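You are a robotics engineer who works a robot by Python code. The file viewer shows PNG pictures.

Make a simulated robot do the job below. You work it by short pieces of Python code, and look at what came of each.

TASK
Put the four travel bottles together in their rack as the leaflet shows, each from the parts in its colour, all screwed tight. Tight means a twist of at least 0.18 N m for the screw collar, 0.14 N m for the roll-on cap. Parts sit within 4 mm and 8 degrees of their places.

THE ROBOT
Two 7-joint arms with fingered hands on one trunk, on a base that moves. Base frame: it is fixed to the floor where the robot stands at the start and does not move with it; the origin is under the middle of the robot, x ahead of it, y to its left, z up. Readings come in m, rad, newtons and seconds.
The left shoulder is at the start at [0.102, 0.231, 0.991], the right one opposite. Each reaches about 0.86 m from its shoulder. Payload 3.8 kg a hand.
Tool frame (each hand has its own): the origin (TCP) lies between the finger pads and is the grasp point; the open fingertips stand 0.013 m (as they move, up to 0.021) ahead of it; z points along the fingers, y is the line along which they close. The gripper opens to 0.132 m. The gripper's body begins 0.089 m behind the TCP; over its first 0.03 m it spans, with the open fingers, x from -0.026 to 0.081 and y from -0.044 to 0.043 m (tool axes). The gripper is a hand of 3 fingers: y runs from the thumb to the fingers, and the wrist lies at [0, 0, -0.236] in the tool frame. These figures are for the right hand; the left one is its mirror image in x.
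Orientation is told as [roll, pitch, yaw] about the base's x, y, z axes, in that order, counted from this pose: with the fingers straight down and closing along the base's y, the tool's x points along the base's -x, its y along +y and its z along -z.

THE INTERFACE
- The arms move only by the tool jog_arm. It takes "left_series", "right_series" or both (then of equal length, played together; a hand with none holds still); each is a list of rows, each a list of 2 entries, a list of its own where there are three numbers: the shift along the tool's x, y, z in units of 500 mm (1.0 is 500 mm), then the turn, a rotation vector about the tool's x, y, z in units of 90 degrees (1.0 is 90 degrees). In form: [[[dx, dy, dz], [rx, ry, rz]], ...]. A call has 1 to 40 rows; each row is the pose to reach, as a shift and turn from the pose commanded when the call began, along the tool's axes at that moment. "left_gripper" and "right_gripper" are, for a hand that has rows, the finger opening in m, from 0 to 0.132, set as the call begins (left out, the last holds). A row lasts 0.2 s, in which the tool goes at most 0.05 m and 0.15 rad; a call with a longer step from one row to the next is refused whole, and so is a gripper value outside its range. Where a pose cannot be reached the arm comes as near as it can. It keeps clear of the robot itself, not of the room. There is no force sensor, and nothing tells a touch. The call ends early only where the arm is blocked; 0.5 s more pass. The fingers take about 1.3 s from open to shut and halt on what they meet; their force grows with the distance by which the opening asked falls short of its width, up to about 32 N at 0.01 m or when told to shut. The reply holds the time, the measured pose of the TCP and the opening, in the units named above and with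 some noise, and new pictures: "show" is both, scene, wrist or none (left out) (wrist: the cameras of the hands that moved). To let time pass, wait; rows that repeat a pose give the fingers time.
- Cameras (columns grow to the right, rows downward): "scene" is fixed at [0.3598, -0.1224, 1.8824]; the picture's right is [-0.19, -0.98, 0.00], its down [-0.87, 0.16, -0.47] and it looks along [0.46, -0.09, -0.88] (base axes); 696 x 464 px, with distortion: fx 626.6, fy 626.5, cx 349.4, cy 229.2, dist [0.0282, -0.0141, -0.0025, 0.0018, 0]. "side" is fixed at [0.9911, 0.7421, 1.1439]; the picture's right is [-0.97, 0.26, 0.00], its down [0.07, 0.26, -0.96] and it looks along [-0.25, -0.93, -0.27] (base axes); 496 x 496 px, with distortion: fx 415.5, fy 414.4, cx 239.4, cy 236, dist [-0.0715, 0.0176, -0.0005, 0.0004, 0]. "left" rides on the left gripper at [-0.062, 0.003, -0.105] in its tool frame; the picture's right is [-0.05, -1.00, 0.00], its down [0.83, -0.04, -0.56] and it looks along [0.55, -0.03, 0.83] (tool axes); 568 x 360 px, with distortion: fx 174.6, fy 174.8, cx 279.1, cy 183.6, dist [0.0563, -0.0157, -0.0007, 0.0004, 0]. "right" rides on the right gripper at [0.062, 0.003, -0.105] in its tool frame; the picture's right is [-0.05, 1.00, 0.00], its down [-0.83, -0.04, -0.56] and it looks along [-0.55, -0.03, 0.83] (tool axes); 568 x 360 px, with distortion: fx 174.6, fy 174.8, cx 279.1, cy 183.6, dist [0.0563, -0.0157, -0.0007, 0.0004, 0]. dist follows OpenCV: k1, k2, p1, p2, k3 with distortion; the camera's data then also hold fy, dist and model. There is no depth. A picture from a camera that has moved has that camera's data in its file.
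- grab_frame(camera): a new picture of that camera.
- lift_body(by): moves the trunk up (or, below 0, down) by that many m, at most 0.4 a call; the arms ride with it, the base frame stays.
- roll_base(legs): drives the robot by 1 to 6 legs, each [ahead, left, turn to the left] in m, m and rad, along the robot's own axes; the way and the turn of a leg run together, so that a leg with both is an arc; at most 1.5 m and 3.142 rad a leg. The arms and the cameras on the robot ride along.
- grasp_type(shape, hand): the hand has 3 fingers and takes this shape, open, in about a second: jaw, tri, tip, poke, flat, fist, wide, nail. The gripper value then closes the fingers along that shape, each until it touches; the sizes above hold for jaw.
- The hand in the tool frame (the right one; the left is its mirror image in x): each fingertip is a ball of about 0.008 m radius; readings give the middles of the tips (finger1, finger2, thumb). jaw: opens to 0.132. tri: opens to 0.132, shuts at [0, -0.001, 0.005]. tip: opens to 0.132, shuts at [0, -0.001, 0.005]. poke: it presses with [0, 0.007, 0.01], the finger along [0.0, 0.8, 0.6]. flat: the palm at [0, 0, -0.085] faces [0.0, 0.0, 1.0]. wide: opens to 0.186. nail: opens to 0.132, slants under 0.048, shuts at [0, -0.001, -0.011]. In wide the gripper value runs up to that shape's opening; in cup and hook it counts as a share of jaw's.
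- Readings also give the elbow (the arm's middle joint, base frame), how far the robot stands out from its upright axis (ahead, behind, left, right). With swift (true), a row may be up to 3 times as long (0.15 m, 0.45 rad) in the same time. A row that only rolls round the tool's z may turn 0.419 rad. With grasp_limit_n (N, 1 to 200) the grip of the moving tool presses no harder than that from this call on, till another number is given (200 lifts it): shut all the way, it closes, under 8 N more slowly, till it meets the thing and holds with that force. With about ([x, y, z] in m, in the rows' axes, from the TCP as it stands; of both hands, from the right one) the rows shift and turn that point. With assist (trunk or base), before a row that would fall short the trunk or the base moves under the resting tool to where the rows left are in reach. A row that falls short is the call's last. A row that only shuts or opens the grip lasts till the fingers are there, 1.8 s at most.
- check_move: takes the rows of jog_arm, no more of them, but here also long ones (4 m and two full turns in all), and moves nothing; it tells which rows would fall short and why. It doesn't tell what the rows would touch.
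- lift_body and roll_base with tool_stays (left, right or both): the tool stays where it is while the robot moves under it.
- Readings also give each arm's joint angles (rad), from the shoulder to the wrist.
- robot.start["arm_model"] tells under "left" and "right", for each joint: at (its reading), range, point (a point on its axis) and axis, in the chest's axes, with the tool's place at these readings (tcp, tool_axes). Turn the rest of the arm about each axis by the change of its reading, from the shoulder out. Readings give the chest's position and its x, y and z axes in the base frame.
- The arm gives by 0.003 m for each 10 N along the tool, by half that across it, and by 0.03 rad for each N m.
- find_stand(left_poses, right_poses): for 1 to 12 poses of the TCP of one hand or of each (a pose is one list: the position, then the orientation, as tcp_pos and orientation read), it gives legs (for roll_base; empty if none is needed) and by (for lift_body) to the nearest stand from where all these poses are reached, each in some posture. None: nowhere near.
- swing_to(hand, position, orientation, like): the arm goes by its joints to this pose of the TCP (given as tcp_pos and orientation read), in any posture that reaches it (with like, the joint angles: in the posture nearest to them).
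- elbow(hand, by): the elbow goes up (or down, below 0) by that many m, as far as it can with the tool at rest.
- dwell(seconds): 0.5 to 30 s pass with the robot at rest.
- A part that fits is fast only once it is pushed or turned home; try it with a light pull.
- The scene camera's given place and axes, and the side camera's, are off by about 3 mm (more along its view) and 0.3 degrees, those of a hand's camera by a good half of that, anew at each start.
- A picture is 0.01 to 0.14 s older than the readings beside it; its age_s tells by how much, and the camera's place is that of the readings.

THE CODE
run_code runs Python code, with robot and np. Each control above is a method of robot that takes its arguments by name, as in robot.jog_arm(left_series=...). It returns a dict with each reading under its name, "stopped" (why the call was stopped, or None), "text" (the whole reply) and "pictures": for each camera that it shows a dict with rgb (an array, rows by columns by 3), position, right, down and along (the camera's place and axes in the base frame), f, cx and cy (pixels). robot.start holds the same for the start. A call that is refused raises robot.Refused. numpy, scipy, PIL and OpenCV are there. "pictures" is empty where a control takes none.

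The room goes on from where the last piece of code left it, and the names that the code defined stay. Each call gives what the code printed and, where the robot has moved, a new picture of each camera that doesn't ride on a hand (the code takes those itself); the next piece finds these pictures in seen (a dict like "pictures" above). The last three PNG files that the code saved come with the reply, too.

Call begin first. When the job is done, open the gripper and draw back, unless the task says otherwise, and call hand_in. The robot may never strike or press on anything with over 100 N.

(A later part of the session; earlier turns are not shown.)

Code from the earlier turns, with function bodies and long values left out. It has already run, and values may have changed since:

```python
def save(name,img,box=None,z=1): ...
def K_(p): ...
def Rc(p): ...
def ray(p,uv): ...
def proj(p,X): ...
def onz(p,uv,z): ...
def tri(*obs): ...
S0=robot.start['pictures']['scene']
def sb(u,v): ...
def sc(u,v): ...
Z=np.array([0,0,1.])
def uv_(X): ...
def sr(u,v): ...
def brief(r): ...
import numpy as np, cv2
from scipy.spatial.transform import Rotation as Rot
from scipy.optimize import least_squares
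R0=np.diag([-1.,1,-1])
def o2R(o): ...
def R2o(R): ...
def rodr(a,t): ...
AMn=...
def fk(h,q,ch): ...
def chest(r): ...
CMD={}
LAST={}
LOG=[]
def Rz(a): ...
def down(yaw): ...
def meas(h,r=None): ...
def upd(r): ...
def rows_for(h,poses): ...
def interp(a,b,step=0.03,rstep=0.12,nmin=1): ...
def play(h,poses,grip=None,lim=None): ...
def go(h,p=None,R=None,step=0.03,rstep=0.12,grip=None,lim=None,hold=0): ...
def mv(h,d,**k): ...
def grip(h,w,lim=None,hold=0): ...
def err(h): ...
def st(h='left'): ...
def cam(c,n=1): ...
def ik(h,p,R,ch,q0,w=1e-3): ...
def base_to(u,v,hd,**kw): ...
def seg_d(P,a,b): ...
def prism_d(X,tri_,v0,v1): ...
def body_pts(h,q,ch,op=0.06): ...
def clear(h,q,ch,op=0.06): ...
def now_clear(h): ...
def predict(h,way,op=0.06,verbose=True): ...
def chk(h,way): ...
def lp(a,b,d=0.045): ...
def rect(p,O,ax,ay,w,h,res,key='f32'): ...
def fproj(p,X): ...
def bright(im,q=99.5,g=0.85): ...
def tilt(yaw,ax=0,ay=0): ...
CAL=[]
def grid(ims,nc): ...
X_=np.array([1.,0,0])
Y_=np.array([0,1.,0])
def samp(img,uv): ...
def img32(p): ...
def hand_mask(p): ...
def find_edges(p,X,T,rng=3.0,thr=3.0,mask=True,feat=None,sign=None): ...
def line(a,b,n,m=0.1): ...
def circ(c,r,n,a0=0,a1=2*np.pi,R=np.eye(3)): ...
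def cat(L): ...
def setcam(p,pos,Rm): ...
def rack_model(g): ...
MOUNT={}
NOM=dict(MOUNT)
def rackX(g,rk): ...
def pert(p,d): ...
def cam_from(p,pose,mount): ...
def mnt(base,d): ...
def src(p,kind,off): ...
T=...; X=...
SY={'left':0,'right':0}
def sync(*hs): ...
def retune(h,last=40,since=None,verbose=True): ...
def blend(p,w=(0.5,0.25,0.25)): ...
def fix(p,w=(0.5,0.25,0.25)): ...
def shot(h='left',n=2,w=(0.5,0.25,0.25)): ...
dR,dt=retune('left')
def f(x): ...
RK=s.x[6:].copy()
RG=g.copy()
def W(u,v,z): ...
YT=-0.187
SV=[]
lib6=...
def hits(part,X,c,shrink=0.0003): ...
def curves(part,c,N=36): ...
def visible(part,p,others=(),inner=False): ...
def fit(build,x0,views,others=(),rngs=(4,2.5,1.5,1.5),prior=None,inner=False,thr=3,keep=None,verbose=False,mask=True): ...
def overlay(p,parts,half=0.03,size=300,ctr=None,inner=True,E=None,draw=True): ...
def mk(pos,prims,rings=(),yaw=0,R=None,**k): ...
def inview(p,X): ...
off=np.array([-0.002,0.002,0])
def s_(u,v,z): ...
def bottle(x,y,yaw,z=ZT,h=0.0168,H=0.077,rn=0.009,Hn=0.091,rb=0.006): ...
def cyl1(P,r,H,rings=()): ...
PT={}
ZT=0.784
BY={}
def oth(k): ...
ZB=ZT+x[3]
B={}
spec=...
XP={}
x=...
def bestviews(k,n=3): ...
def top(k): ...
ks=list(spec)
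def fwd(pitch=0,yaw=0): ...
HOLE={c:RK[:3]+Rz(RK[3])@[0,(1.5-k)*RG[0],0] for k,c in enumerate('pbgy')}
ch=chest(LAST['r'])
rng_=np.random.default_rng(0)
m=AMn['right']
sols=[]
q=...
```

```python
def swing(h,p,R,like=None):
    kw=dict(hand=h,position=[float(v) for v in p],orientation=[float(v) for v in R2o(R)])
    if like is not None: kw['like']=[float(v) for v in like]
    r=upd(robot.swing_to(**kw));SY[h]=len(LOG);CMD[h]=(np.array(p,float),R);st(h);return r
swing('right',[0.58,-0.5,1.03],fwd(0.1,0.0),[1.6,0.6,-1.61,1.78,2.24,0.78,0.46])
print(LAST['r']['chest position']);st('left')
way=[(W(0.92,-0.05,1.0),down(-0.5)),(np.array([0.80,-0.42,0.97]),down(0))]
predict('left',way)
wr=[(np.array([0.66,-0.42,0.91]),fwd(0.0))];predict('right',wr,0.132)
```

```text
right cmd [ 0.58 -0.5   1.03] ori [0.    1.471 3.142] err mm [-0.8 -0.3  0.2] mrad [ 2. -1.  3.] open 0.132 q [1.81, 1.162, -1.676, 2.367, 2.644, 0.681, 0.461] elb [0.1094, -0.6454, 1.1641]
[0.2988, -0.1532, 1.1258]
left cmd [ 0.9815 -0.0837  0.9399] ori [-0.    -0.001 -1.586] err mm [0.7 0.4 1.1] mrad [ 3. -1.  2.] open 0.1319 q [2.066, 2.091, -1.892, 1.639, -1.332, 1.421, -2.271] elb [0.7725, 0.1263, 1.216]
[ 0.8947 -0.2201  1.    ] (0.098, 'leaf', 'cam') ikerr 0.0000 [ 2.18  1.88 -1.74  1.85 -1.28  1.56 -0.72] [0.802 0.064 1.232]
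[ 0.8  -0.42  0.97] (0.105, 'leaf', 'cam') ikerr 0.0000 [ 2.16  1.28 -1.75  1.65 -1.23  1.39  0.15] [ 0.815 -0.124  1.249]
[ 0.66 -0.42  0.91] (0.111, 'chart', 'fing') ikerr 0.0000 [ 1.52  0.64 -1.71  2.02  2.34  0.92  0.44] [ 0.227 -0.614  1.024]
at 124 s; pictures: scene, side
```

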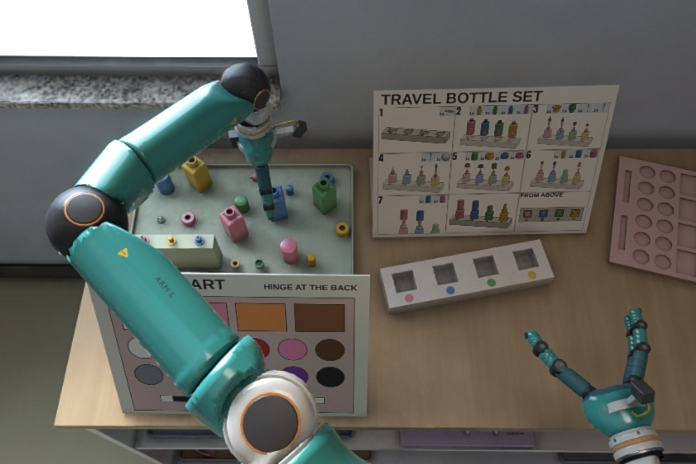

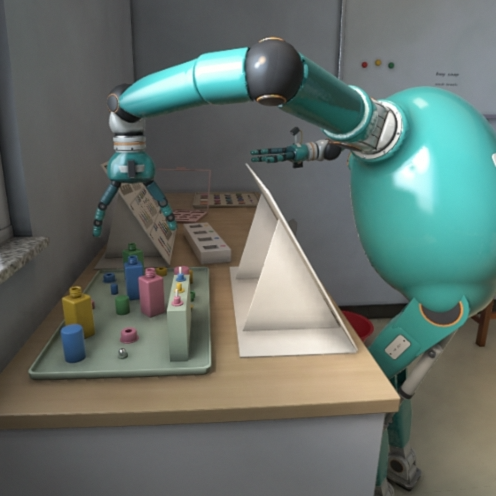

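```python
for w in way: go('left',*w)
go('right',[0.69,-0.42,0.88],fwd(0.0));st('right')
p=cam('right',1)
Ms=[(p['tcp'][1].T@(p['position']-p['tcp'][0]),Rc(p)@p['tcp'][1])];print(Ms)
Mx=np.diag([-1.,1,1]);NOM['right']=(Mx@NOM['left'][0],np.diag([-1.,1,1])@NOM['left'][1]@Mx);print(NOM['right']);MOUNT['right']=NOM['right']
ims=[]
go('left',[0.69,-0.42,0.965],down(0),grip=0.012);go('left',[0.68,-0.42,0.945])
def fview():
    p=shot('right',2);return overlay(p,[],0.035,350,CMD['left'][0]+[0,0,0.01],draw=False),p
a,pf=fview();ims.append(a);st()
go('left',R=down(np.pi/2));ims.append(fview()[0]);go('left',R=down(-np.pi/2));ims.append(fview()[0])
grip('left',0.0);ims.append(fview()[0])
upd(robot.grasp_type(shape='nail',hand='left'));grip('left',0.012);ims.append(fview()[0])
go('left',R=down(0));ims.append(fview()[0]);go('left',R=down(np.pi/2));ims.append(fview()[0]);go('left',R=down(0));grip('left',0.0);ims.append(fview()[0])
upd(robot.grasp_type(shape='jaw',hand='left'))
save('a.png',grid(ims,4));save('b.png',bright(pf['rgb']),None,2)
```

```text
code22:3: UserWarning: Gimbal lock detected. Setting third angle to zero since it is not possible to uniquely determine all angles.
  go('right',[0.69,-0.42,0.88],fwd(0.0));st('right')
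right cmd [ 0.69 -0.42  0.88] ori [3.142 1.571 0.   ] err mm [-0.6 -0.4 -1.1] mrad [-1.  1. -1.] open 0.132 q [1.473, 0.543, -1.691, 1.841, 2.276, 0.855, 0.497] elb [0.2466, -0.5954, 1.0012]
[(array([ 0.0628,  0.003 , -0.1026]), array([[-0.051 ,  0.9987,  0.0011],
       [-0.8313, -0.0419, -0.5542],
       [-0.5535, -0.0292,  0.8324]]))]
(array([ 0.062 ,  0.0034, -0.1044]), array([[-0.0525,  0.9986,  0.0004],
       [-0.8304, -0.0434, -0.5555],
       [-0.5547, -0.0295,  0.8315]]))
left cmd [ 0.68  -0.42   0.945] ori [-0.  0.  0.] err mm [-0.5 -0.2  0. ] mrad [-0. -3. -2.] open 0.0196 q [2.131, 1.171, -1.682, 1.939, -1.3, 1.321, 0.545] elb [0.808, -0.1541, 1.2493]
at 158 s; pictures: scene, side, a.png, b.png
```

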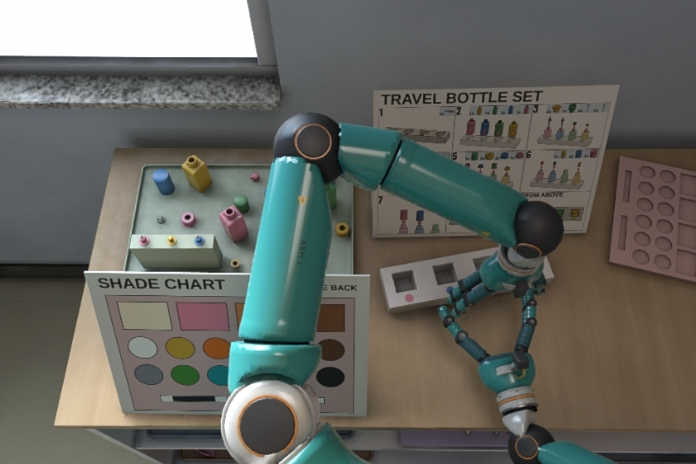

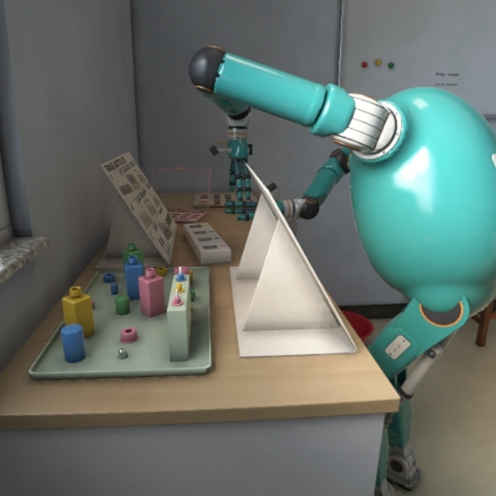

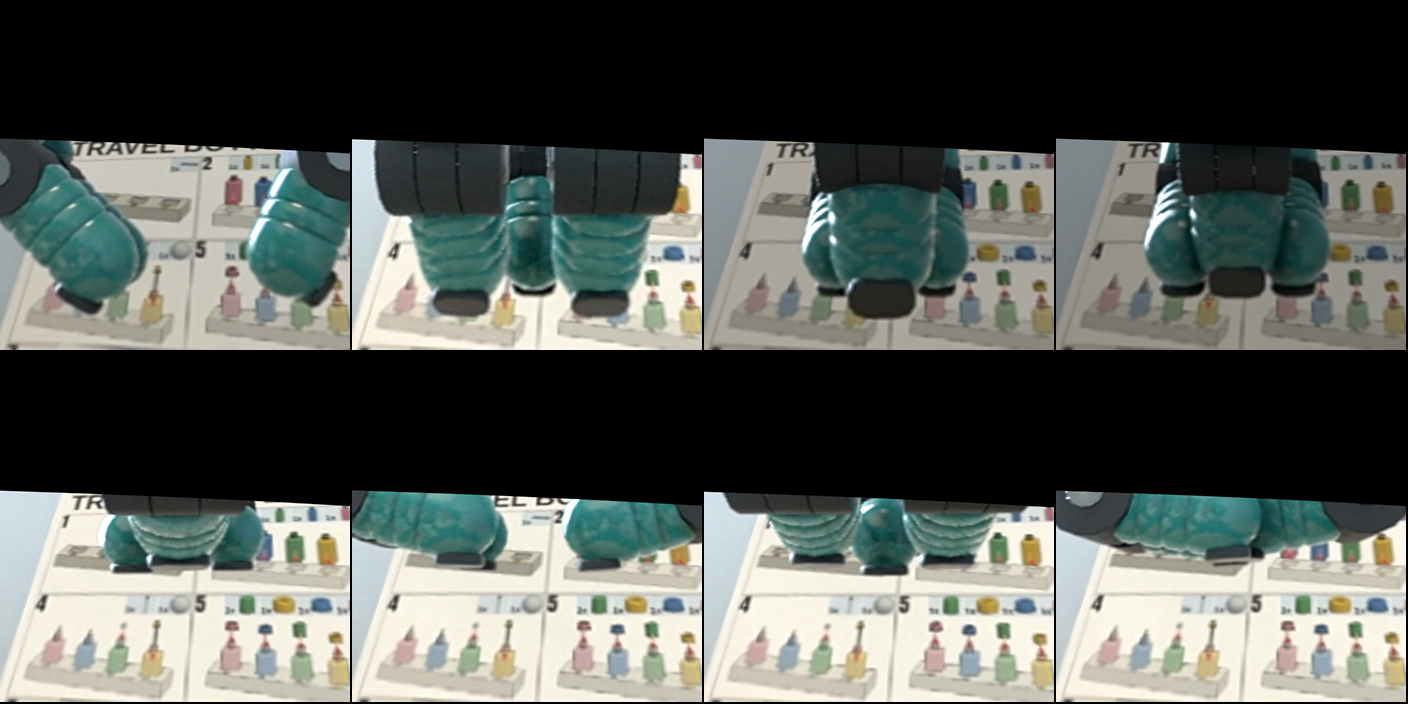

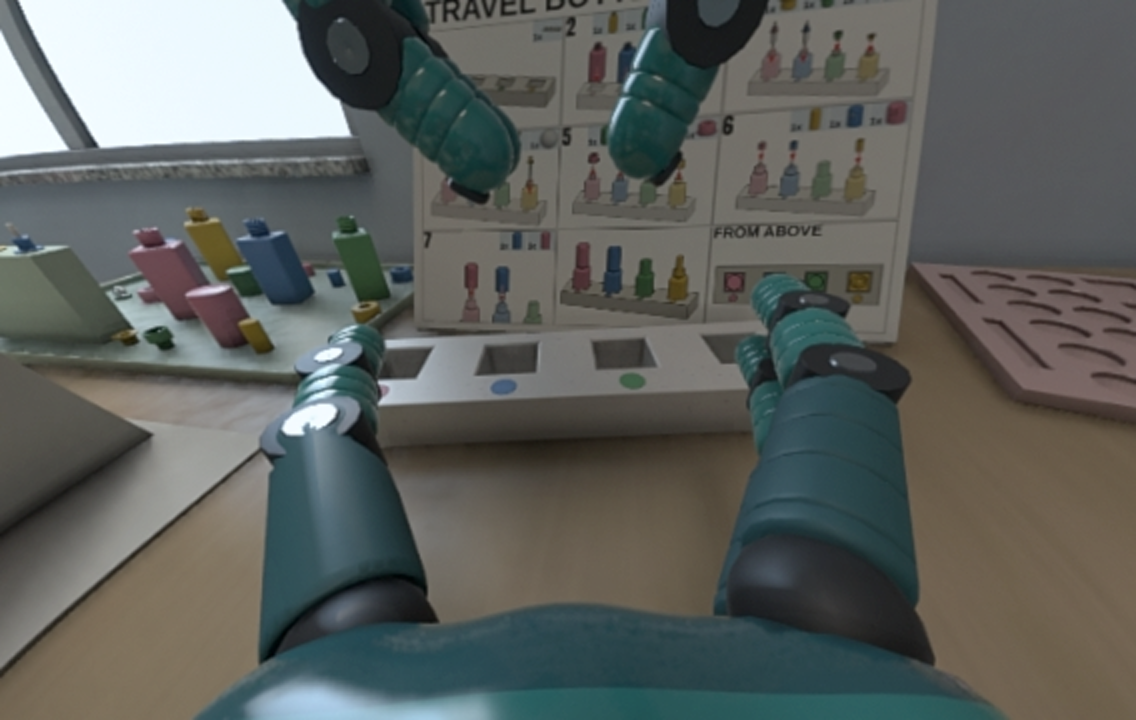

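```python
import warnings;warnings.filterwarnings('ignore')
go('left',[0.78,-0.38,1.02]);go('left',W(0.93,0.0,1.0),down(-0.5))
def roll(R,a): return R@Rot.from_rotvec([0,0,a]).as_matrix()
wr=[(np.array(p),roll(fwd(pt,yw),rl)) for p,pt,yw,rl in [((0.73,-0.42,0.87),0.2,0,0),((0.75,-0.42,0.865),0.6,0,0),((0.75,-0.43,0.88),0.9,0.0,0),((0.75,-0.44,0.90),0.7,0.2,0.6),((0.74,-0.42,0.91),0.5,-0.1,-0.6),((0.74,-0.46,0.87),0.4,0.5,0),((0.74,-0.44,0.87),0.4,-0.3,0),((0.73,-0.38,0.86),0.1,0.1,0),((0.73,-0.48,0.86),0.1,0,0),((0.74,-0.42,0.86),0.0,0,0)]]
o=predict('right',wr,0.132,False);print([(a[0],round(a[1],4)) for a in o])
assert all(a[0][0]>0.025 and a[1]<0.002 for a in o)
CR=[]
for w in wr:
    go('right',*w,step=0.025,rstep=0.12);CR.append(shot('right'));e=err('right');print(e[0].round(1),e[1].round(0),now_clear('right'))
dR,dt=retune('right')
for p in CR: p['cmd']=(dR@p['cmd'][0]+dt,dR@p['cmd'][1]);fix(p)
X,T=rackX(RG,RK);x=np.zeros(6)
for rng in (4,3,2,1.5):
    m=mnt(NOM['right'],x);ER=[find_edges(cam_from(p,p['pose'],m),X,T,rng) for p in CR]
    def f(x):
        m=mnt(NOM['right'],x)
        return np.concatenate([((fproj(cam_from(p,p['pose'],m),X[e[2]])-e[0][e[2]])*e[1][e[2]]).sum(1) for e,p in zip(ER,CR)]+[x[:3]*300,x[3:]*150])
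    s=least_squares(f,x,loss='cauchy',f_scale=0.5,x_scale=1e-3);x=s.x;print((x*1000).round(2),np.median(abs(s.fun)))
MOUNT['right']=mnt(NOM['right'],x)
for p in CR: fix(p)
save('a.png',grid([bright(rect(p,np.array([0.835,-0.255,0.8156]),-Y_,-X_,0.335,0.10,0.0007)) for p in CR],3))
go('right',[0.62,-0.50,0.88],fwd(0))
```

```text
[((0.098, 'chart', 'fing'), np.float64(0.0)), ((0.093, 'chart', 'fing'), np.float64(0.0011)), ((0.097, 'chart', 'fing'), np.float64(0.0)), ((0.107, 'chart', 'fing'), np.float64(0.0)), ((0.102, 'chart', 'fing'), np.float64(0.0115)), ((0.088, 'leaf', 'tip'), np.float64(0.0001)), ((0.098, 'chart', 'fing'), np.float64(0.0095)), ((0.061, 'chart', 'tip'), np.float64(0.0015)), ((0.093, 'chart', 'tip'), np.float64(0.0)), ((0.096, 'chart', 'fing'), np.float64(0.0))]
Traceback (most recent call last):
  File "code23", line 7, in <module>
    assert all(a[0][0]>0.025 and a[1]<0.002 for a in o)
           ~~~^^^^^^^^^^^^^^^^^^^^^^^^^^^^^^^^^^^^^^^^^
AssertionError
at 162 s; pictures: scene, side
```

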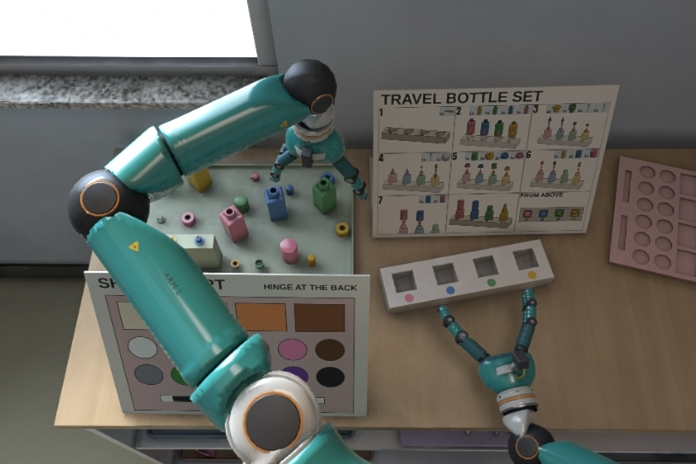

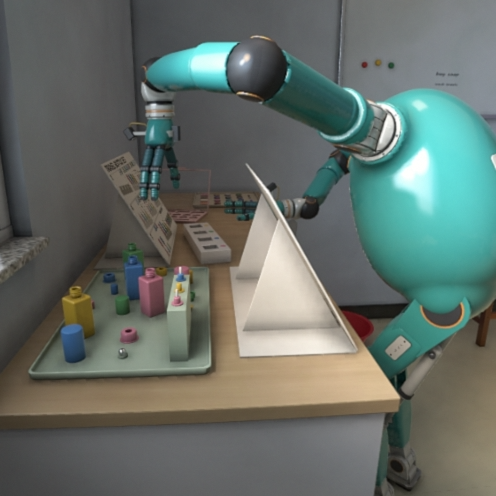

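```python
for a in o: print(a[2].round(2),round(a[1],4))
wr=[(np.array(p),roll(fwd(pt,yw),rl)) for p,pt,yw,rl in [((0.73,-0.42,0.87),0.2,0,0),((0.74,-0.42,0.865),0.5,0.1,0),((0.74,-0.43,0.88),0.7,0.2,0),((0.745,-0.44,0.90),0.6,0.2,0.5),((0.73,-0.42,0.91),0.4,0.2,-0.4),((0.74,-0.46,0.87),0.4,0.5,0),((0.73,-0.46,0.87),0.3,-0.15,0),((0.73,-0.38,0.86),0.1,0.15,0),((0.73,-0.48,0.86),0.1,0,0),((0.74,-0.42,0.86),0.0,0,0)]]
o=predict('right',wr,0.132);print(chk('right',wr))
```

```text
[ 1.68  0.48 -1.73  1.79  2.67  0.79  0.39] 0.0
[ 2.58 -0.   -2.49  1.68  2.86  0.59  1.54] 0.0011
[ 2.63  0.06 -2.42  1.52  2.83  0.04  1.56] 0.0
[ 2.4   0.35 -2.21  1.6   2.84  0.15  1.62] 0.0
[ 2.75 -0.06 -2.57  1.8   2.86  0.73  1.16] 0.0115
[ 2.28  0.23 -2.57  1.4   1.7   0.79  2.03] 0.0001
[ 0.61 -0.38 -0.51  1.73  2.86  0.94 -1.57] 0.0095
[ 1.22  0.41 -1.32  1.74  2.58  0.49 -0.08] 0.0015
[ 1.21  0.5  -1.22  1.65  2.56  0.38 -0.01] 0.0
[ 1.07  0.34 -1.16  1.63  2.33  0.41 -0.01] 0.0
[ 0.73 -0.42  0.87] (0.098, 'chart', 'fing') ikerr 0.0000 [ 1.68  0.48 -1.73  1.79  2.67  0.79  0.39] [ 0.292 -0.593  1.047]
[ 0.74  -0.42   0.865] (0.099, 'chart', 'tip') ikerr 0.0002 [ 2.24  0.33 -2.18  1.73  2.86  0.58  0.91] [ 0.365 -0.537  1.206]
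[ 0.74 -0.43  0.88] (0.111, 'chart', 'tip') ikerr 0.0000 [ 2.38  0.33 -2.22  1.64  2.86  0.22  0.99] [ 0.365 -0.519  1.25 ]
[ 0.745 -0.44   0.9  ] (0.112, 'chart', 'tip') ikerr 0.0000 [ 2.3   0.42 -2.13  1.66  2.86  0.26  1.36] [ 0.344 -0.548  1.235]
[ 0.73 -0.42  0.91] (0.11, 'chart', 'tip') ikerr 0.0000 [ 2.39  0.33 -2.33  1.8   2.51  0.68  0.92] [ 0.363 -0.52   1.252]
[ 0.74 -0.46  0.87] (0.088, 'leaf', 'tip') ikerr 0.0002 [ 2.22  0.32 -2.43  1.4   1.58  0.68  2.02] [ 0.363 -0.543  1.195]
[ 0.73 -0.46  0.87] (0.102, 'leaf', 'tip') ikerr 0.0040 [ 2.06  0.38 -2.1   1.79  2.86  0.97  0.8 ] [ 0.348 -0.565  1.152]
[ 0.73 -0.38  0.86] (0.062, 'chart', 'tip') ikerr 0.0000 [ 1.92  0.31 -2.11  1.71  2.39  0.97  0.94] [ 0.352 -0.56   1.101]
[ 0.73 -0.48  0.86] (0.094, 'chart', 'tip') ikerr 0.0000 [ 1.91  0.43 -2.13  1.64  2.38  0.94  1.01] [ 0.324 -0.584  1.106]
[ 0.74 -0.42  0.86] (0.096, 'chart', 'fing') ikerr 0.0000 [ 1.84  0.3  -2.09  1.62  2.39  1.09  0.92] [ 0.348 -0.559  1.074]
every row is in reach
right fingertips at the last pose, as now bent (base frame): [[0.745, -0.494, 0.872], [0.745, -0.494, 0.848], [0.744, -0.345, 0.86]]
at 162 s; pictures: scene, side
```

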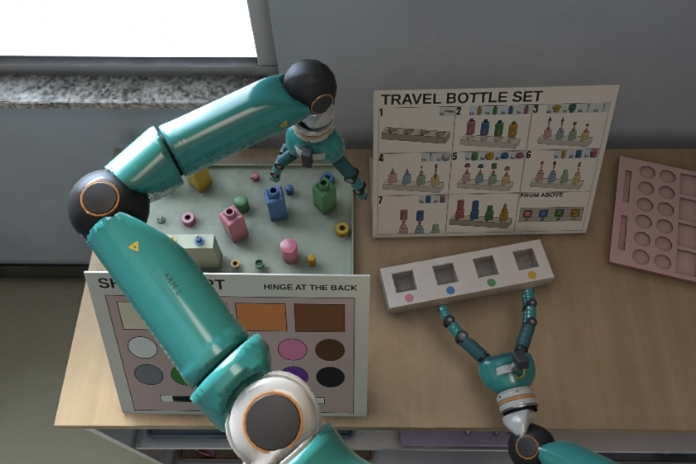

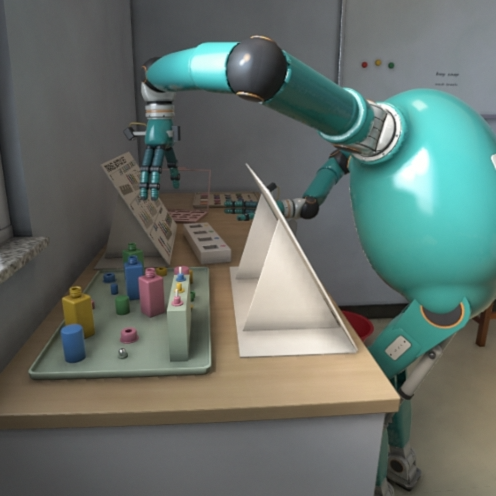

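```python
wr=[(np.array(p),roll(fwd(pt,yw),rl)) for p,pt,yw,rl in [((0.74,-0.42,0.865),0.2,0.1,0),((0.76,-0.43,0.89),0.15,0.15,0.6),((0.76,-0.42,0.90),0.1,0.1,-0.6),((0.76,-0.46,0.87),0.2,0.45,0),((0.76,-0.46,0.86),0.0,-0.2,0),((0.75,-0.38,0.86),0.0,0.1,0),((0.76,-0.48,0.86),0.05,0,0),((0.78,-0.42,0.86),0.0,0,0),((0.74,-0.42,0.90),0.0,0,0)]]
o=predict('right',wr,0.132)
assert all(a[0][0]>0.025 and a[1]<0.002 for a in o)
CR=[]
for w in wr:
    go('right',*w,step=0.025,rstep=0.12);CR.append(shot('right'));e=err('right');print(e[0].round(1),e[1].round(0),now_clear('right'))
dR,dt=retune('right')
for p in CR: p['cmd']=(dR@p['cmd'][0]+dt,dR@p['cmd'][1]);fix(p)
X,T=rackX(RG,RK);x=np.zeros(6)
for rng in (4,3,2,1.5):
    m=mnt(NOM['right'],x);ER=[find_edges(cam_from(p,p['pose'],m),X,T,rng) for p in CR]
    def f(x):
        m=mnt(NOM['right'],x)
        return np.concatenate([((fproj(cam_from(p,p['pose'],m),X[e[2]])-e[0][e[2]])*e[1][e[2]]).sum(1) for e,p in zip(ER,CR)]+[x[:3]*300,x[3:]*150])
    s=least_squares(f,x,loss='cauchy',f_scale=0.5,x_scale=1e-3);x=s.x;print((x*1000).round(2),np.median(abs(s.fun)))
MOUNT['right']=mnt(NOM['right'],x)
for p in CR: fix(p)
save('a.png',grid([bright(rect(p,np.array([0.835,-0.255,0.8156]),-Y_,-X_,0.335,0.10,0.0007)) for p in CR],3))
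go('right',[0.62,-0.50,0.88],fwd(0));st('right')
```

```text
[ 0.74  -0.42   0.865] (0.098, 'chart', 'tip') ikerr 0.0000 [ 1.68  0.49 -1.73  1.71  2.55  0.63  0.49] [ 0.291 -0.595  1.048]
[ 0.76 -0.43  0.89] (0.093, 'leaf', 'tip') ikerr 0.0000 [ 1.51  0.49 -1.46  1.63  2.6   0.39  0.83] [ 0.269 -0.59   1.003]
[ 0.76 -0.42  0.9 ] (0.099, 'leaf', 'tip') ikerr 0.0000 [ 1.81  0.44 -1.84  1.67  2.43  0.73  0.14] [ 0.317 -0.586  1.083]
[ 0.76 -0.46  0.87] (0.074, 'leaf', 'tip') ikerr 0.0002 [ 1.36  0.45 -1.14  1.32  2.34 -0.32  0.25] [ 0.257 -0.576  0.964]
[ 0.76 -0.46  0.86] (0.084, 'leaf', 'tip') ikerr 0.0001 [ 1.18  0.3  -1.25  1.53  2.31  0.66  0.12] [ 0.254 -0.525  0.901]
[ 0.75 -0.38  0.86] (0.057, 'chart', 'tip') ikerr 0.0000 [ 1.18  0.33 -1.29  1.6   2.24  0.42  0.19] [ 0.248 -0.53   0.903]
[ 0.76 -0.48  0.86] (0.09, 'chart', 'tip') ikerr 0.0000 [ 1.25  0.42 -1.23  1.5   2.31  0.35  0.24] [ 0.241 -0.557  0.928]
[ 0.78 -0.42  0.86] (0.084, 'leaf', 'tip') ikerr 0.0000 [ 1.21  0.27 -1.25  1.46  2.23  0.44  0.22] [ 0.267 -0.522  0.907]
[ 0.74 -0.42  0.9 ] (0.092, 'chart', 'fing') ikerr 0.0000 [ 1.27  0.43 -1.31  1.73  2.44  0.58  0.1 ] [ 0.242 -0.561  0.933]
[-0.1  0.1 -0.5] [-1.  2. -3.] (0.099, 'chart', 'tip')
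[ 0.5 -0.7 -0.1] [ 0.  0. -1.] (0.093, 'leaf', 'tip')
[ 0.7  0.9 -0.3] [ 2. -4. -1.] (0.109, 'chart', 'tip')
[-1.2 -0.8  0.1] [ 0. -2.  1.] (0.073, 'leaf', 'tip')
[-1.5  0.4  0.8] [-4.  2.  2.] (0.106, 'leaf', 'tip')
[-0.1 -1.1  0. ] [ 0. -0. -1.] (0.057, 'chart', 'tip')
[-0.4 -0.4  1.3] [ 4.  2. -1.] (0.091, 'leaf', 'tip')
[2.  1.6 0.4] [ 3.  2. -1.] (0.083, 'leaf', 'tip')
[ 0.7 -0.1  0.4] [2. 2. 1.] (0.096, 'chart', 'fing')
retune right 10 [-0.02 -0.15  0.09] [ 0.5  1.  -0.7]
[ 0.97 -1.16 -3.82 -0.54  0.46 -1.45] 0.4801539300564025
[ 0.78 -1.11 -4.12  0.9   2.14 -1.6 ] 0.403479442501247
[ 0.78 -1.13 -4.13  0.92  2.14 -1.7 ] 0.3987592762020694
[ 0.83 -1.06 -4.11  1.13  1.92 -1.32] 0.3930230383432708
right cmd [ 0.62 -0.5   0.88] ori [3.142 1.571 0.   ] err mm [ 0.8  0.7 -0.8] mrad [3. 2. 1.] open 0.132 q [1.354, 0.855, -1.588, 1.96, 2.058, 0.675, 0.642] elb [0.142, -0.6245, 1.0034]
at 176 s; pictures: scene, side, a.png
```

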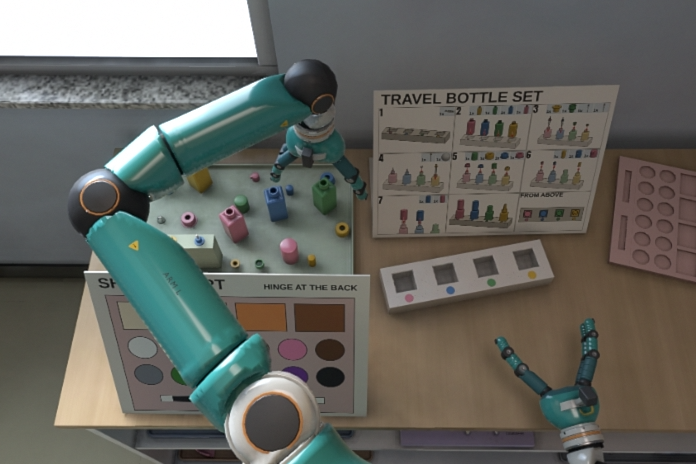

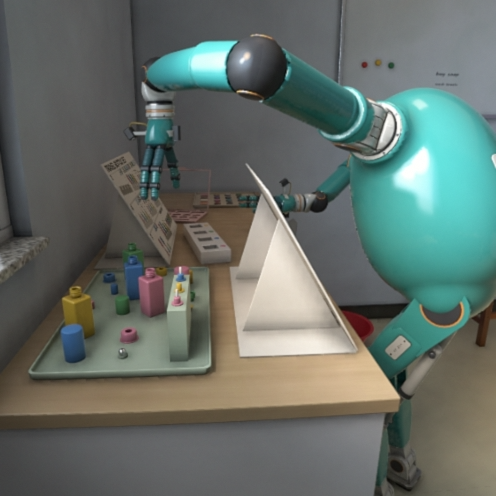

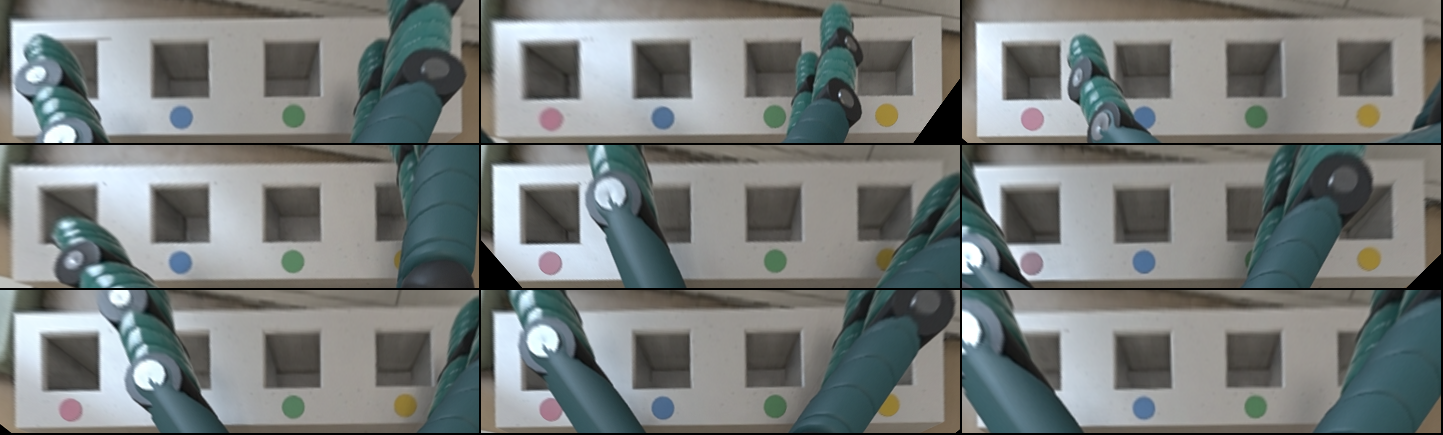

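```python
lib7=r'''
def safe(h,way,op=0.06,minc=0.02,step=0.03,rstep=0.14,**k):
    o=predict(h,way,op,False)
    if not all(a[0][0]>minc and a[1]<0.002 for a in o):
        for a in o: print(a[0],round(a[1],4),a[2].round(2))
        raise RuntimeError('plan not clear')
    for w in way:
        go(h,*w,step=step,rstep=rstep,**k);k={}
        c=now_clear(h)
        if c[0]<minc*0.6: print('LOW CLEARANCE',c)
def yaw_of(R): return float(np.arctan2(-R[1,0],-R[0,0]))
def turn_to(h,p,yaw):
    # waypoints from the present pose, turning the long way if need be (yaw is unwrapped about 0)
    y0=LAST.get('yaw',yaw_of(CMD[h][1]));y0=y0+((yaw_of(CMD[h][1])-y0+np.pi)%(2*np.pi)-np.pi);p0=CMD[h][0];n=max(1,int(np.ceil(abs(yaw-y0)/2.0)))
    LAST['yaw']=yaw
    return [(p0+(np.array(p)-p0)*i/n,down(y0+(yaw-y0)*i/n)) for i in range(1,n+1)]
def moved(part,pos=None,R=None):
    q=dict(part)
    if pos is not None: q['pos']=np.array(pos,float)
    if R is not None: q['R']=R
    return q
def to_tool(part,pose): return moved(part,pose[1].T@(part['pos']-pose[0]),pose[1].T@part['R'])
def to_world(part,pose): return moved(part,pose[0]+pose[1]@part['pos'],pose[1]@part['R'])
def fitpose(part,views,others=(),prior=(.003,.003,.003,.03,.03,.03),pivot=0.0,**k):
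    pv=part['pos']+part['R'][:,2]*pivot
    def b(x):
        dR=Rot.from_rotvec(x[3:]).as_matrix();return moved(part,pv+x[:3]+dR@(part['pos']-pv),dR@part['R'])
    x=fit(b,np.zeros(6),views,others,prior=prior,**k);return b(x),x
FIXT=(.01,.01,1e-5,1e-5,1e-5,1e-5)
def show(x): return (np.array(x)*1000).round(2)
'''
exec(lib7)
ZT=0.7845
for k in BY: PT[k]=bottle(*PT[k]['pos'][:2],BY[k],ZT,0.0169,0.075,0.0087,0.0893,0.0061)
k='pbot';P=PT[k]['pos'];yw=BY[k]-np.pi/2
grip('left',0.06)
safe('left',turn_to('left',[P[0],P[1],0.92],yw))
p1=shot();q,x=fitpose(PT[k],[p1],oth(k),prior=(.01,.01,1e-5,1e-5,1e-5,.1));print(show(x),fit.info)
safe('left',[(np.array([P[0],P[1],0.848]),down(yw))],step=0.015)
p2=shot();q,x=fitpose(PT[k],[p2],oth(k),prior=(.01,.01,1e-5,1e-5,1e-5,.1));print(show(x),fit.info);st();print(now_clear('left'))
save('a.png',grid([overlay(p,[PT[k]],0.06,450,P+[0,0,0.06]) for p in (p1,p2)],2))
```

```text
[ -0.61  -0.55   0.    -0.    -0.   -46.48] (87, 0.19)
[ -0.38  -0.91   0.     0.     0.   -29.59] (95, 0.2)
left cmd [ 0.9615 -0.0063  0.848 ] ori [ 0.     0.    -1.073] err mm [ 1.1 -0.7  0.5] mrad [-0.  1.  1.] open 0.0597 q [2.026, 2.236, -2.133, 1.717, -1.375, 1.161, -1.876] elb [0.7422, 0.1606, 1.199]
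(0.068, 'chart', 'fore')
at 182 s; pictures: scene, side, a.png
```

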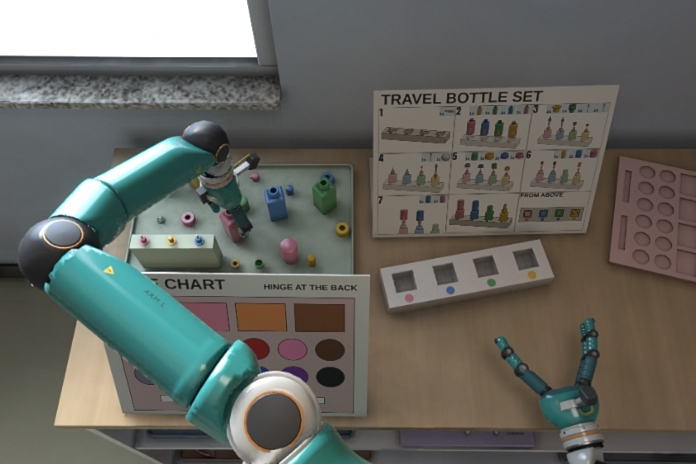

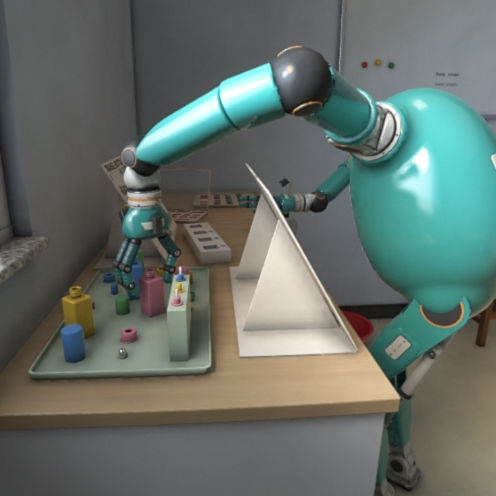

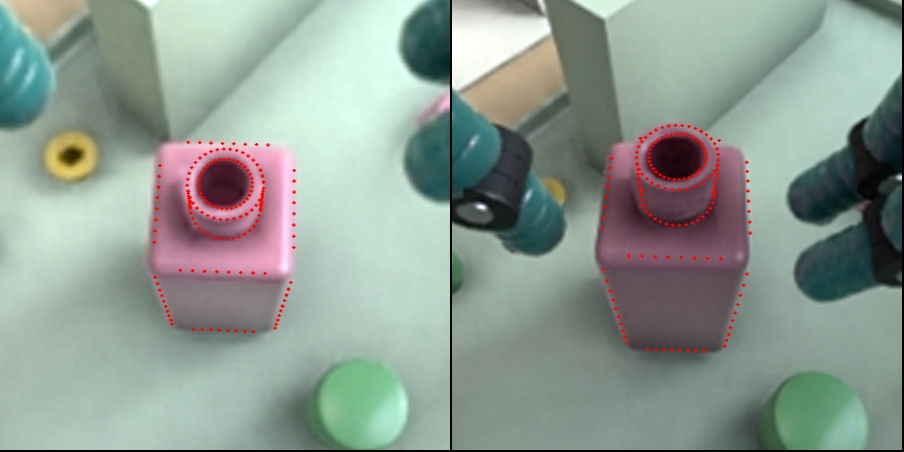

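```python
go('left',P+[-0.0004,-0.0008,0.848-ZT],down(yw-0.03))
print(grip('left',0.0,lim=12,hold=2),LAST['r']['left_fingertips'])
p3=shot();PT[k]['prims'][0]=('box',0.0173,0,0.075)
q,x=fitpose(q|{'prims':PT[k]['prims']},[p3],oth(k),pivot=0.06);print(show(x),fit.info)
IH=to_tool(q,p3['pose']);print(show(IH['pos']),show(Rot.from_matrix(IH['R']@R0).as_rotvec()))
mv('left',[0,0,0.03],step=0.008);mv('left',[0,0,0.11],step=0.025)
p4=shot();q,x=fitpose(to_world(IH,p4['pose']),[p4],pivot=0.06);print(show(x),fit.info);IH=to_tool(q,p4['pose']);print(show(IH['pos']),IH['R']);st()
save('a.png',grid([overlay(p4,[q],0.06,450,q['pos']+[0,0,0.06])],2))
```

```text
0.0305 [[-0.0121, 0.0245, 0.0043], [0.0118, 0.0236, 0.0062], [0.0005, -0.0238, 0.0042]]
[ 0.1   1.36 -1.05 -7.84 14.06 22.75] (90, 0.2)
[ 1.21 -0.96 64.62] [   13.25    10.91 -1591.69]
[ 0.09 -0.23  0.36  1.12  2.96 -4.68] (88, 0.18)
[ 1.11 -1.11 64.26] [[ 0.0163  0.9999 -0.0008]
 [ 0.9997 -0.0163  0.0175]
 [ 0.0174 -0.0011 -0.9998]]
left cmd [ 0.9611 -0.0071  0.988 ] ori [ 0.     0.    -1.103] err mm [-0.2  1.1  0. ] mrad [-0.  3.  4.] open 0.0304 q [2.096, 2.318, -1.735, 1.696, -1.37, 1.634, -1.901] elb [0.7296, 0.1763, 1.1993]
at 187 s; pictures: scene, side, a.png
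```

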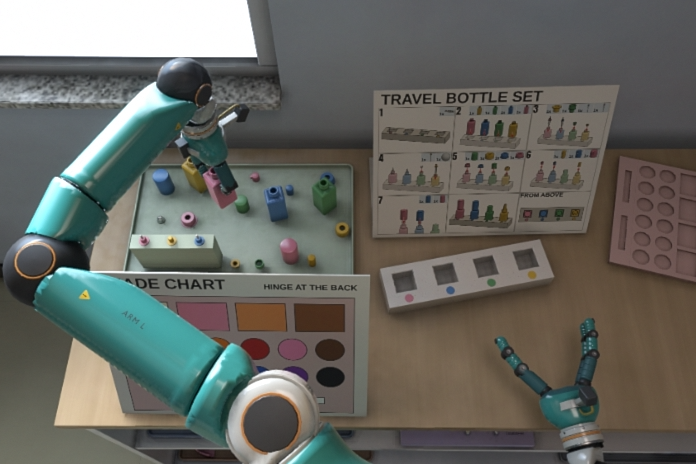

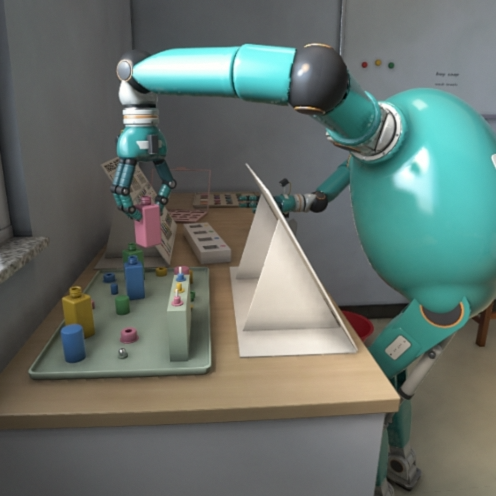

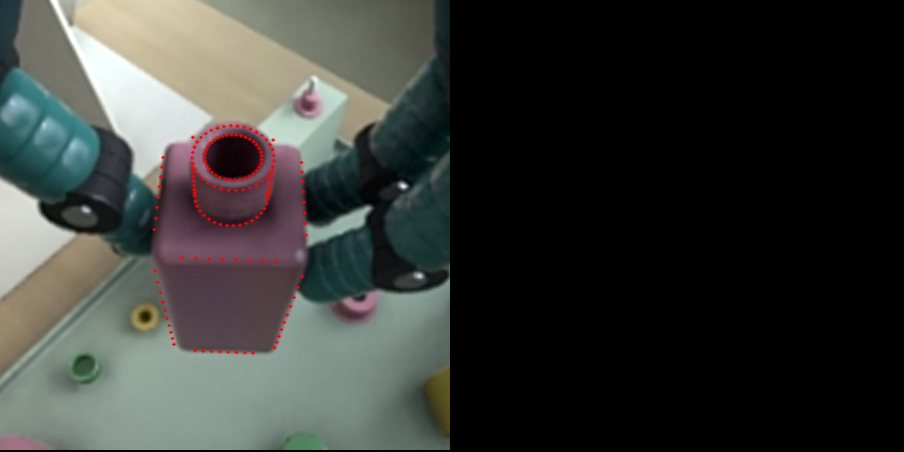

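```python
def tool_for(ih,pos,R):
    Rt=R@ih['R'].T;return np.array(pos)-Rt@ih['pos'],Rt
def upright_for(ih,pos,yaw):
    # tool pose near down(yaw) that makes the part's axis vertical, its origin at pos
    R=down(yaw);a=R@ih['R'][:,2];ax=np.cross(a,Z);Rt=Rot.from_rotvec(ax/np.linalg.norm(ax)*np.arcsin(min(1,np.linalg.norm(ax)))).as_matrix()@R if np.linalg.norm(ax)>1e-9 else R
    return np.array(pos)-Rt@ih['pos'],Rt
def bottle_pose(ih,pos,yaw):
    p,R=upright_for(ih,pos,yaw);Rb=R@ih['R'];a=np.arctan2(Rb[1,0],Rb[0,0]);d=(RK[3]-a+np.pi/4)%(np.pi/2)-np.pi/4
    return upright_for(ih,pos,yaw+d)
def rack_shift(p,others=(),prior=0.003,rngs=(3,2,1.5)):
    X,T=rackX(RG,RK);x=np.zeros(6);c=np.array(p['position']);v=np.ones(len(X),bool)
    for o in others: v&=~hits(o,X,c,-0.002)
    for rng in rngs:
        q=pert(p,x);o,n,ok=find_edges(q,X,T,rng);ok&=v
        s=least_squares(lambda d:np.r_[((fproj(pert(p,d),X[ok])-o[ok])*n[ok]).sum(1),d[:3]/0.0007*0.7,d[3:]/0.002*0.7],x,loss='cauchy',f_scale=0.5,x_scale=1e-3);x=s.x
    q=pert(p,x);return q,x,ok.sum()
VIA=W(0.885,-0.09,0.99)
safe('left',turn_to('left',VIA,-1.3)+[(HOLE['p']+[0,0,0.16],down(-np.pi/2))])
safe('right',[(np.array([0.69,-0.39,0.86]),fwd(0,0.35))],0.132)
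safe('left',[bottle_pose(IH,HOLE['p']+[0,0,0.008],-np.pi/2)],step=0.015)
def both(n=2): return shot('left',n),shot('right',n)
pl,pr=both();Q=to_world(IH,pl['pose']);print(Q['pos']-HOLE['p'])
pl2,xl,nl=rack_shift(pl,[Q]);pr2,xr,nr=rack_shift(pr,[Q]);print(show(xl),nl,show(xr),nr)
q,x=fitpose(Q,[pl2,pr2],pivot=0.0);print(show(q['pos']-HOLE['p']),show(Rot.from_matrix(q['R']).as_rotvec()),fit.info);st();st('right')
RP=mk(RK[:3],[],yaw=RK[3])
save('a.png',grid([overlay(p,[q],0.065,550,q['pos']+[0,0,0.035]) for p in (pl2,pr2)],2))
```

```text
[0.0003 0.0001 0.0076]
[-0.94  0.3  -0.12  0.31  0.2  -0.68] 78 [-0.36  0.12 -0.5  -0.56  0.02  0.16] 194
[-1.07  0.58  7.51] [4.43 3.19 8.66] (195, 0.29)
left cmd [ 0.7857 -0.3048  0.8879] ori [ 0.017 -0.001 -1.575] err mm [-0.2  0.1 -1. ] mrad [-0.  0. -1.] open 0.0305 q [1.929, 1.588, -1.709, 2.098, -1.464, 1.246, -1.297] elb [0.8298, -0.0235, 1.2163]
right cmd [ 0.69 -0.39  0.86] ori [2.792 1.571 0.   ] err mm [ 0.7  0.1 -0.9] mrad [-1.  3. -4.] open 0.132 q [1.405, 0.567, -1.609, 1.677, 1.625, 0.45, 1.065] elb [0.2268, -0.5966, 0.9852]
at 193 s; pictures: scene, side, a.png
```

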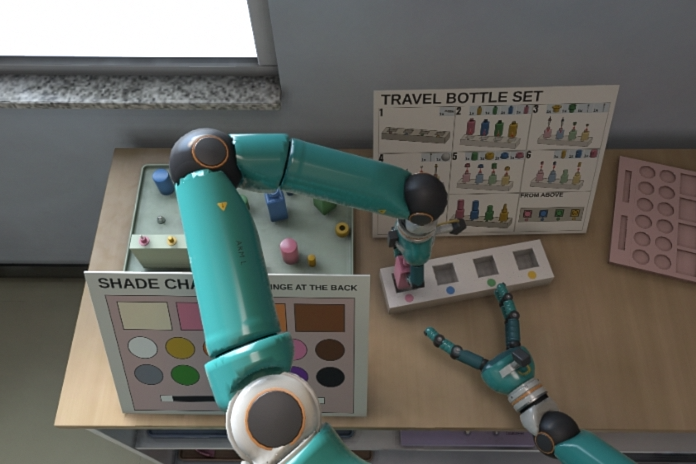

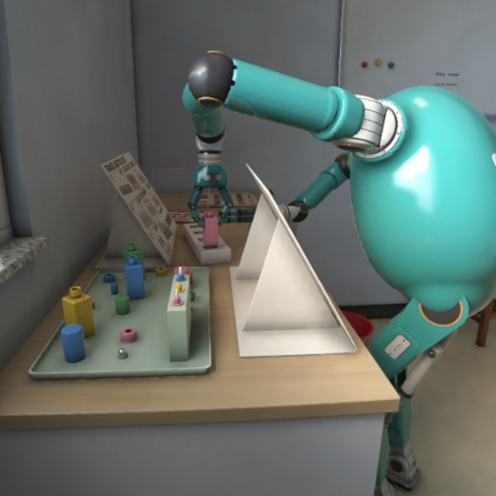

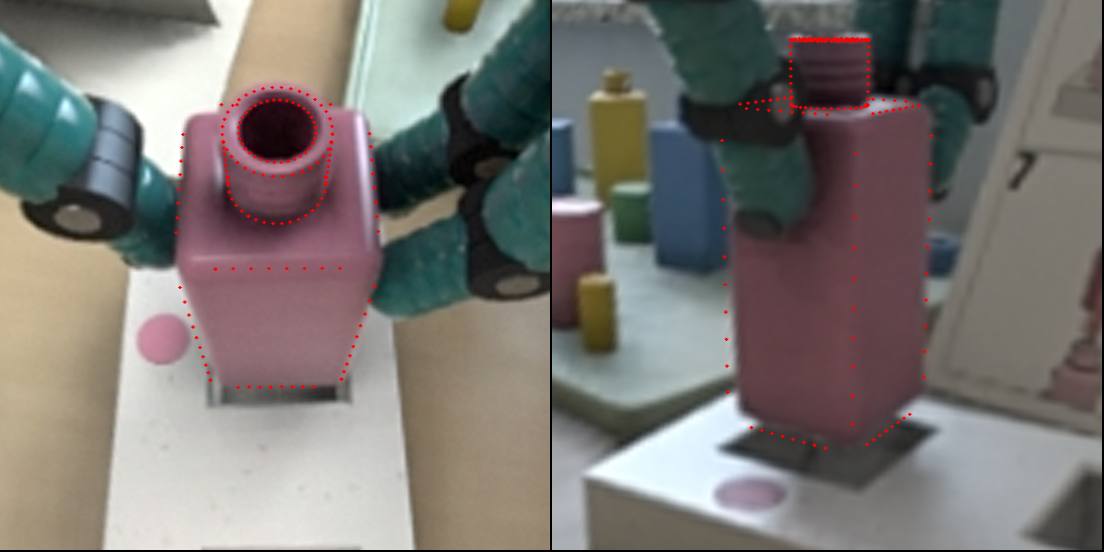

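```python
def hole_fit(d,h): 
    L=[]
    for c in 'pbgy':
        C=[HOLE[c]+Rz(RK[3])@[a*h,b*h,-d] for a,b in((1,1),(1,-1),(-1,-1),(-1,1))];L+=[line(C[i],C[(i+1)%4],6,0.25) for i in range(4)]
    return cat(L)
for d in np.arange(0.016,0.034,0.002):
    X,T=hole_fit(d,0.018);sc_=[]
    for p in CAL:
        c=p['position'];Xs=X+(c-X)*(d/(c[2]-X[:,2]))[:,None];v=np.zeros(len(X),bool)
        for hh in HOLE.values(): v|=(abs(Xs-hh)[:,:2].max(1)<0.016)
        uv=fproj(p,X);o,n,ok=find_edges(p,X,T,3,1.0);ok&=v;sc_+=list(abs(((o-uv)*n).sum(1))[ok])
    print(round(d,3),len(sc_),np.median(sc_).round(2),end=' | ')
print()
mv('left',[0.0008,-0.0004,0])
z0=CMD['left'][0][2]
for dz in (0.006,0.012,0.018,0.024,0.028):
    go('left',np.r_[CMD['left'][0][:2],z0-dz],step=0.003);e=err('left');p=shot('left',1);q,x=fitpose(to_world(IH,p['pose']),[p],pivot=0.06,rngs=(3,1.5))
    print(dz,e[0].round(1),e[1].round(0),'slip',show(x),LAST['r']['left_opening'])
    if e[0][2]>2 or x[2]>0.002: break
pl,pr=both();q=to_world(IH,pl['pose'])
save('a.png',grid([overlay(p,[q],0.065,550,q['pos']+[0,0,0.045]) for p in (pl,pr)],2))
```

```text
0.016 670 1.37 | 0.018 672 1.3 | 0.02 671 1.06 | 0.022 655 0.88 | 0.024 646 0.85 | 0.026 634 0.92 | 0.028 614 1.43 | 0.03 598 1.81 | 0.032 578 1.68 | 
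0.006 [ 0.   0.8 -1.1] [-1.  0. -1.] slip [-0.32  1.02 -1.97 -3.81 -1.2  25.13] 0.0305
0.012 [ 0.   0.4 -0.1] [-1.  2. -1.] slip [ -0.27   0.1   -1.91 -34.72   0.28  31.33] 0.0305
0.018 [-0.9 -0.3 -0.4] [-1.  0. -1.] slip [ -0.39   0.8   -2.17 -16.88   5.16  22.77] 0.0305
0.024 [-0.8 -0.3 -1. ] [-1.  2. -1.] slip [-0.41  1.43 -1.7   8.6   7.2  38.22] 0.0305
0.028 [ 1.2 -0.5  0.8] [-1.  2. -1.] slip [-0.35  1.47 -1.12 27.47  2.17 12.64] 0.0305
at 197 s; pictures: scene, side, a.png
```

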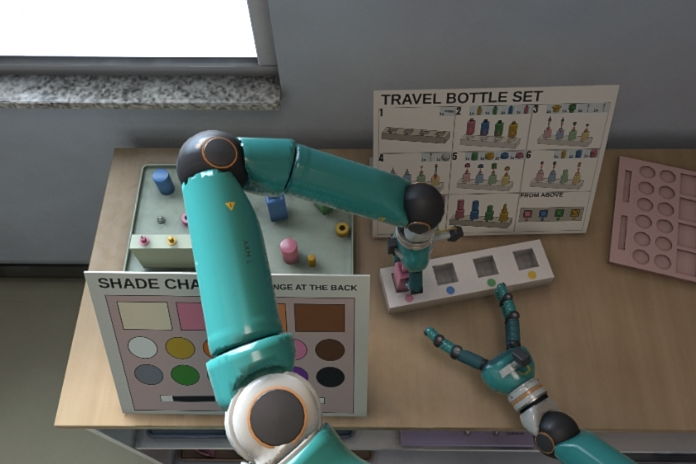

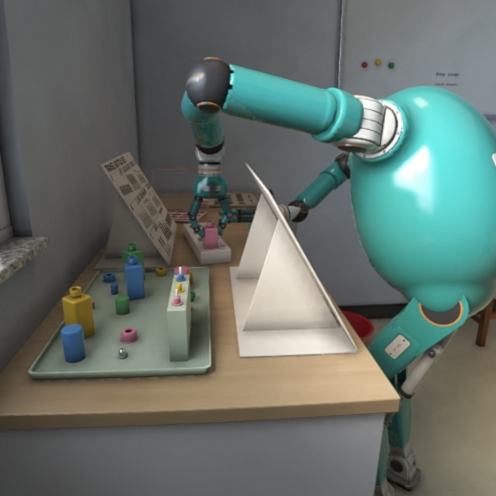

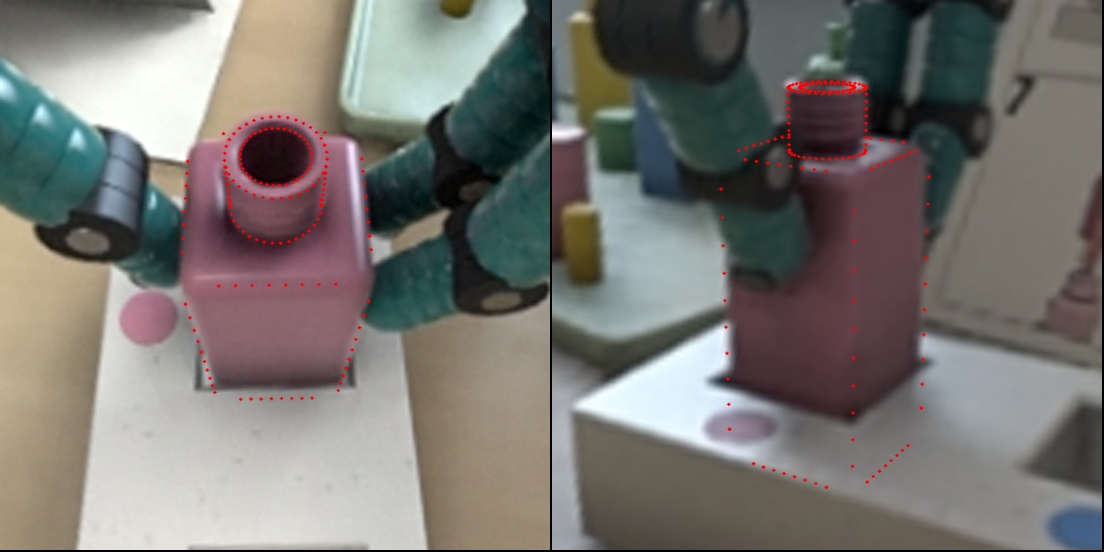

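```python
def track(pa,pb,uv,r=12,srch=8,up=4):
    def patch(p,rr):
        a,b=np.meshgrid(np.arange(-rr,rr+1e-6,1/up),np.arange(-rr,rr+1e-6,1/up));return samp(img32(p),np.dstack([uv[0]+a,uv[1]+b]))
    m=cv2.matchTemplate(patch(pb,r+srch),patch(pa,r),cv2.TM_CCOEFF_NORMED);_,v,_,l=cv2.minMaxLoc(m)
    return np.round((np.array(l)/up-srch),2),round(v,2)
ref=pl;uvn=fproj(ref,q['pos']+[0,0,0.089])[0]
for dz in (0.0305,0.032,0.0335,0.035):
    go('left',np.r_[CMD['left'][0][:2],z0-dz],step=0.003);e=err('left');p=shot('left',1);t=track(ref,p,uvn)
    print(dz,e[0].round(1),e[1].round(0),'slip',t,LAST['r']['left_opening'])
    if e[0][2]>2 or abs(t[0][1])>0.7: break
```

```text
0.0305 [-0.5 -0.8 -0.4] [-1.  2. -1.] slip (array([0., 0.]), 1.0) 0.0305
0.032 [ 0.5 -0.1 -0.2] [-1.  2. -1.] slip (array([0., 0.]), 1.0) 0.0305
0.0335 [-0.2 -1.4 -0.8] [-1.  0. -1.] slip (array([0., 0.]), 1.0) 0.0305
0.035 [-0.2  0.6 -0.3] [-1.  0. -1.] slip (array([0., 0.]), 1.0) 0.0305
at 199 s; pictures: scene, side
```

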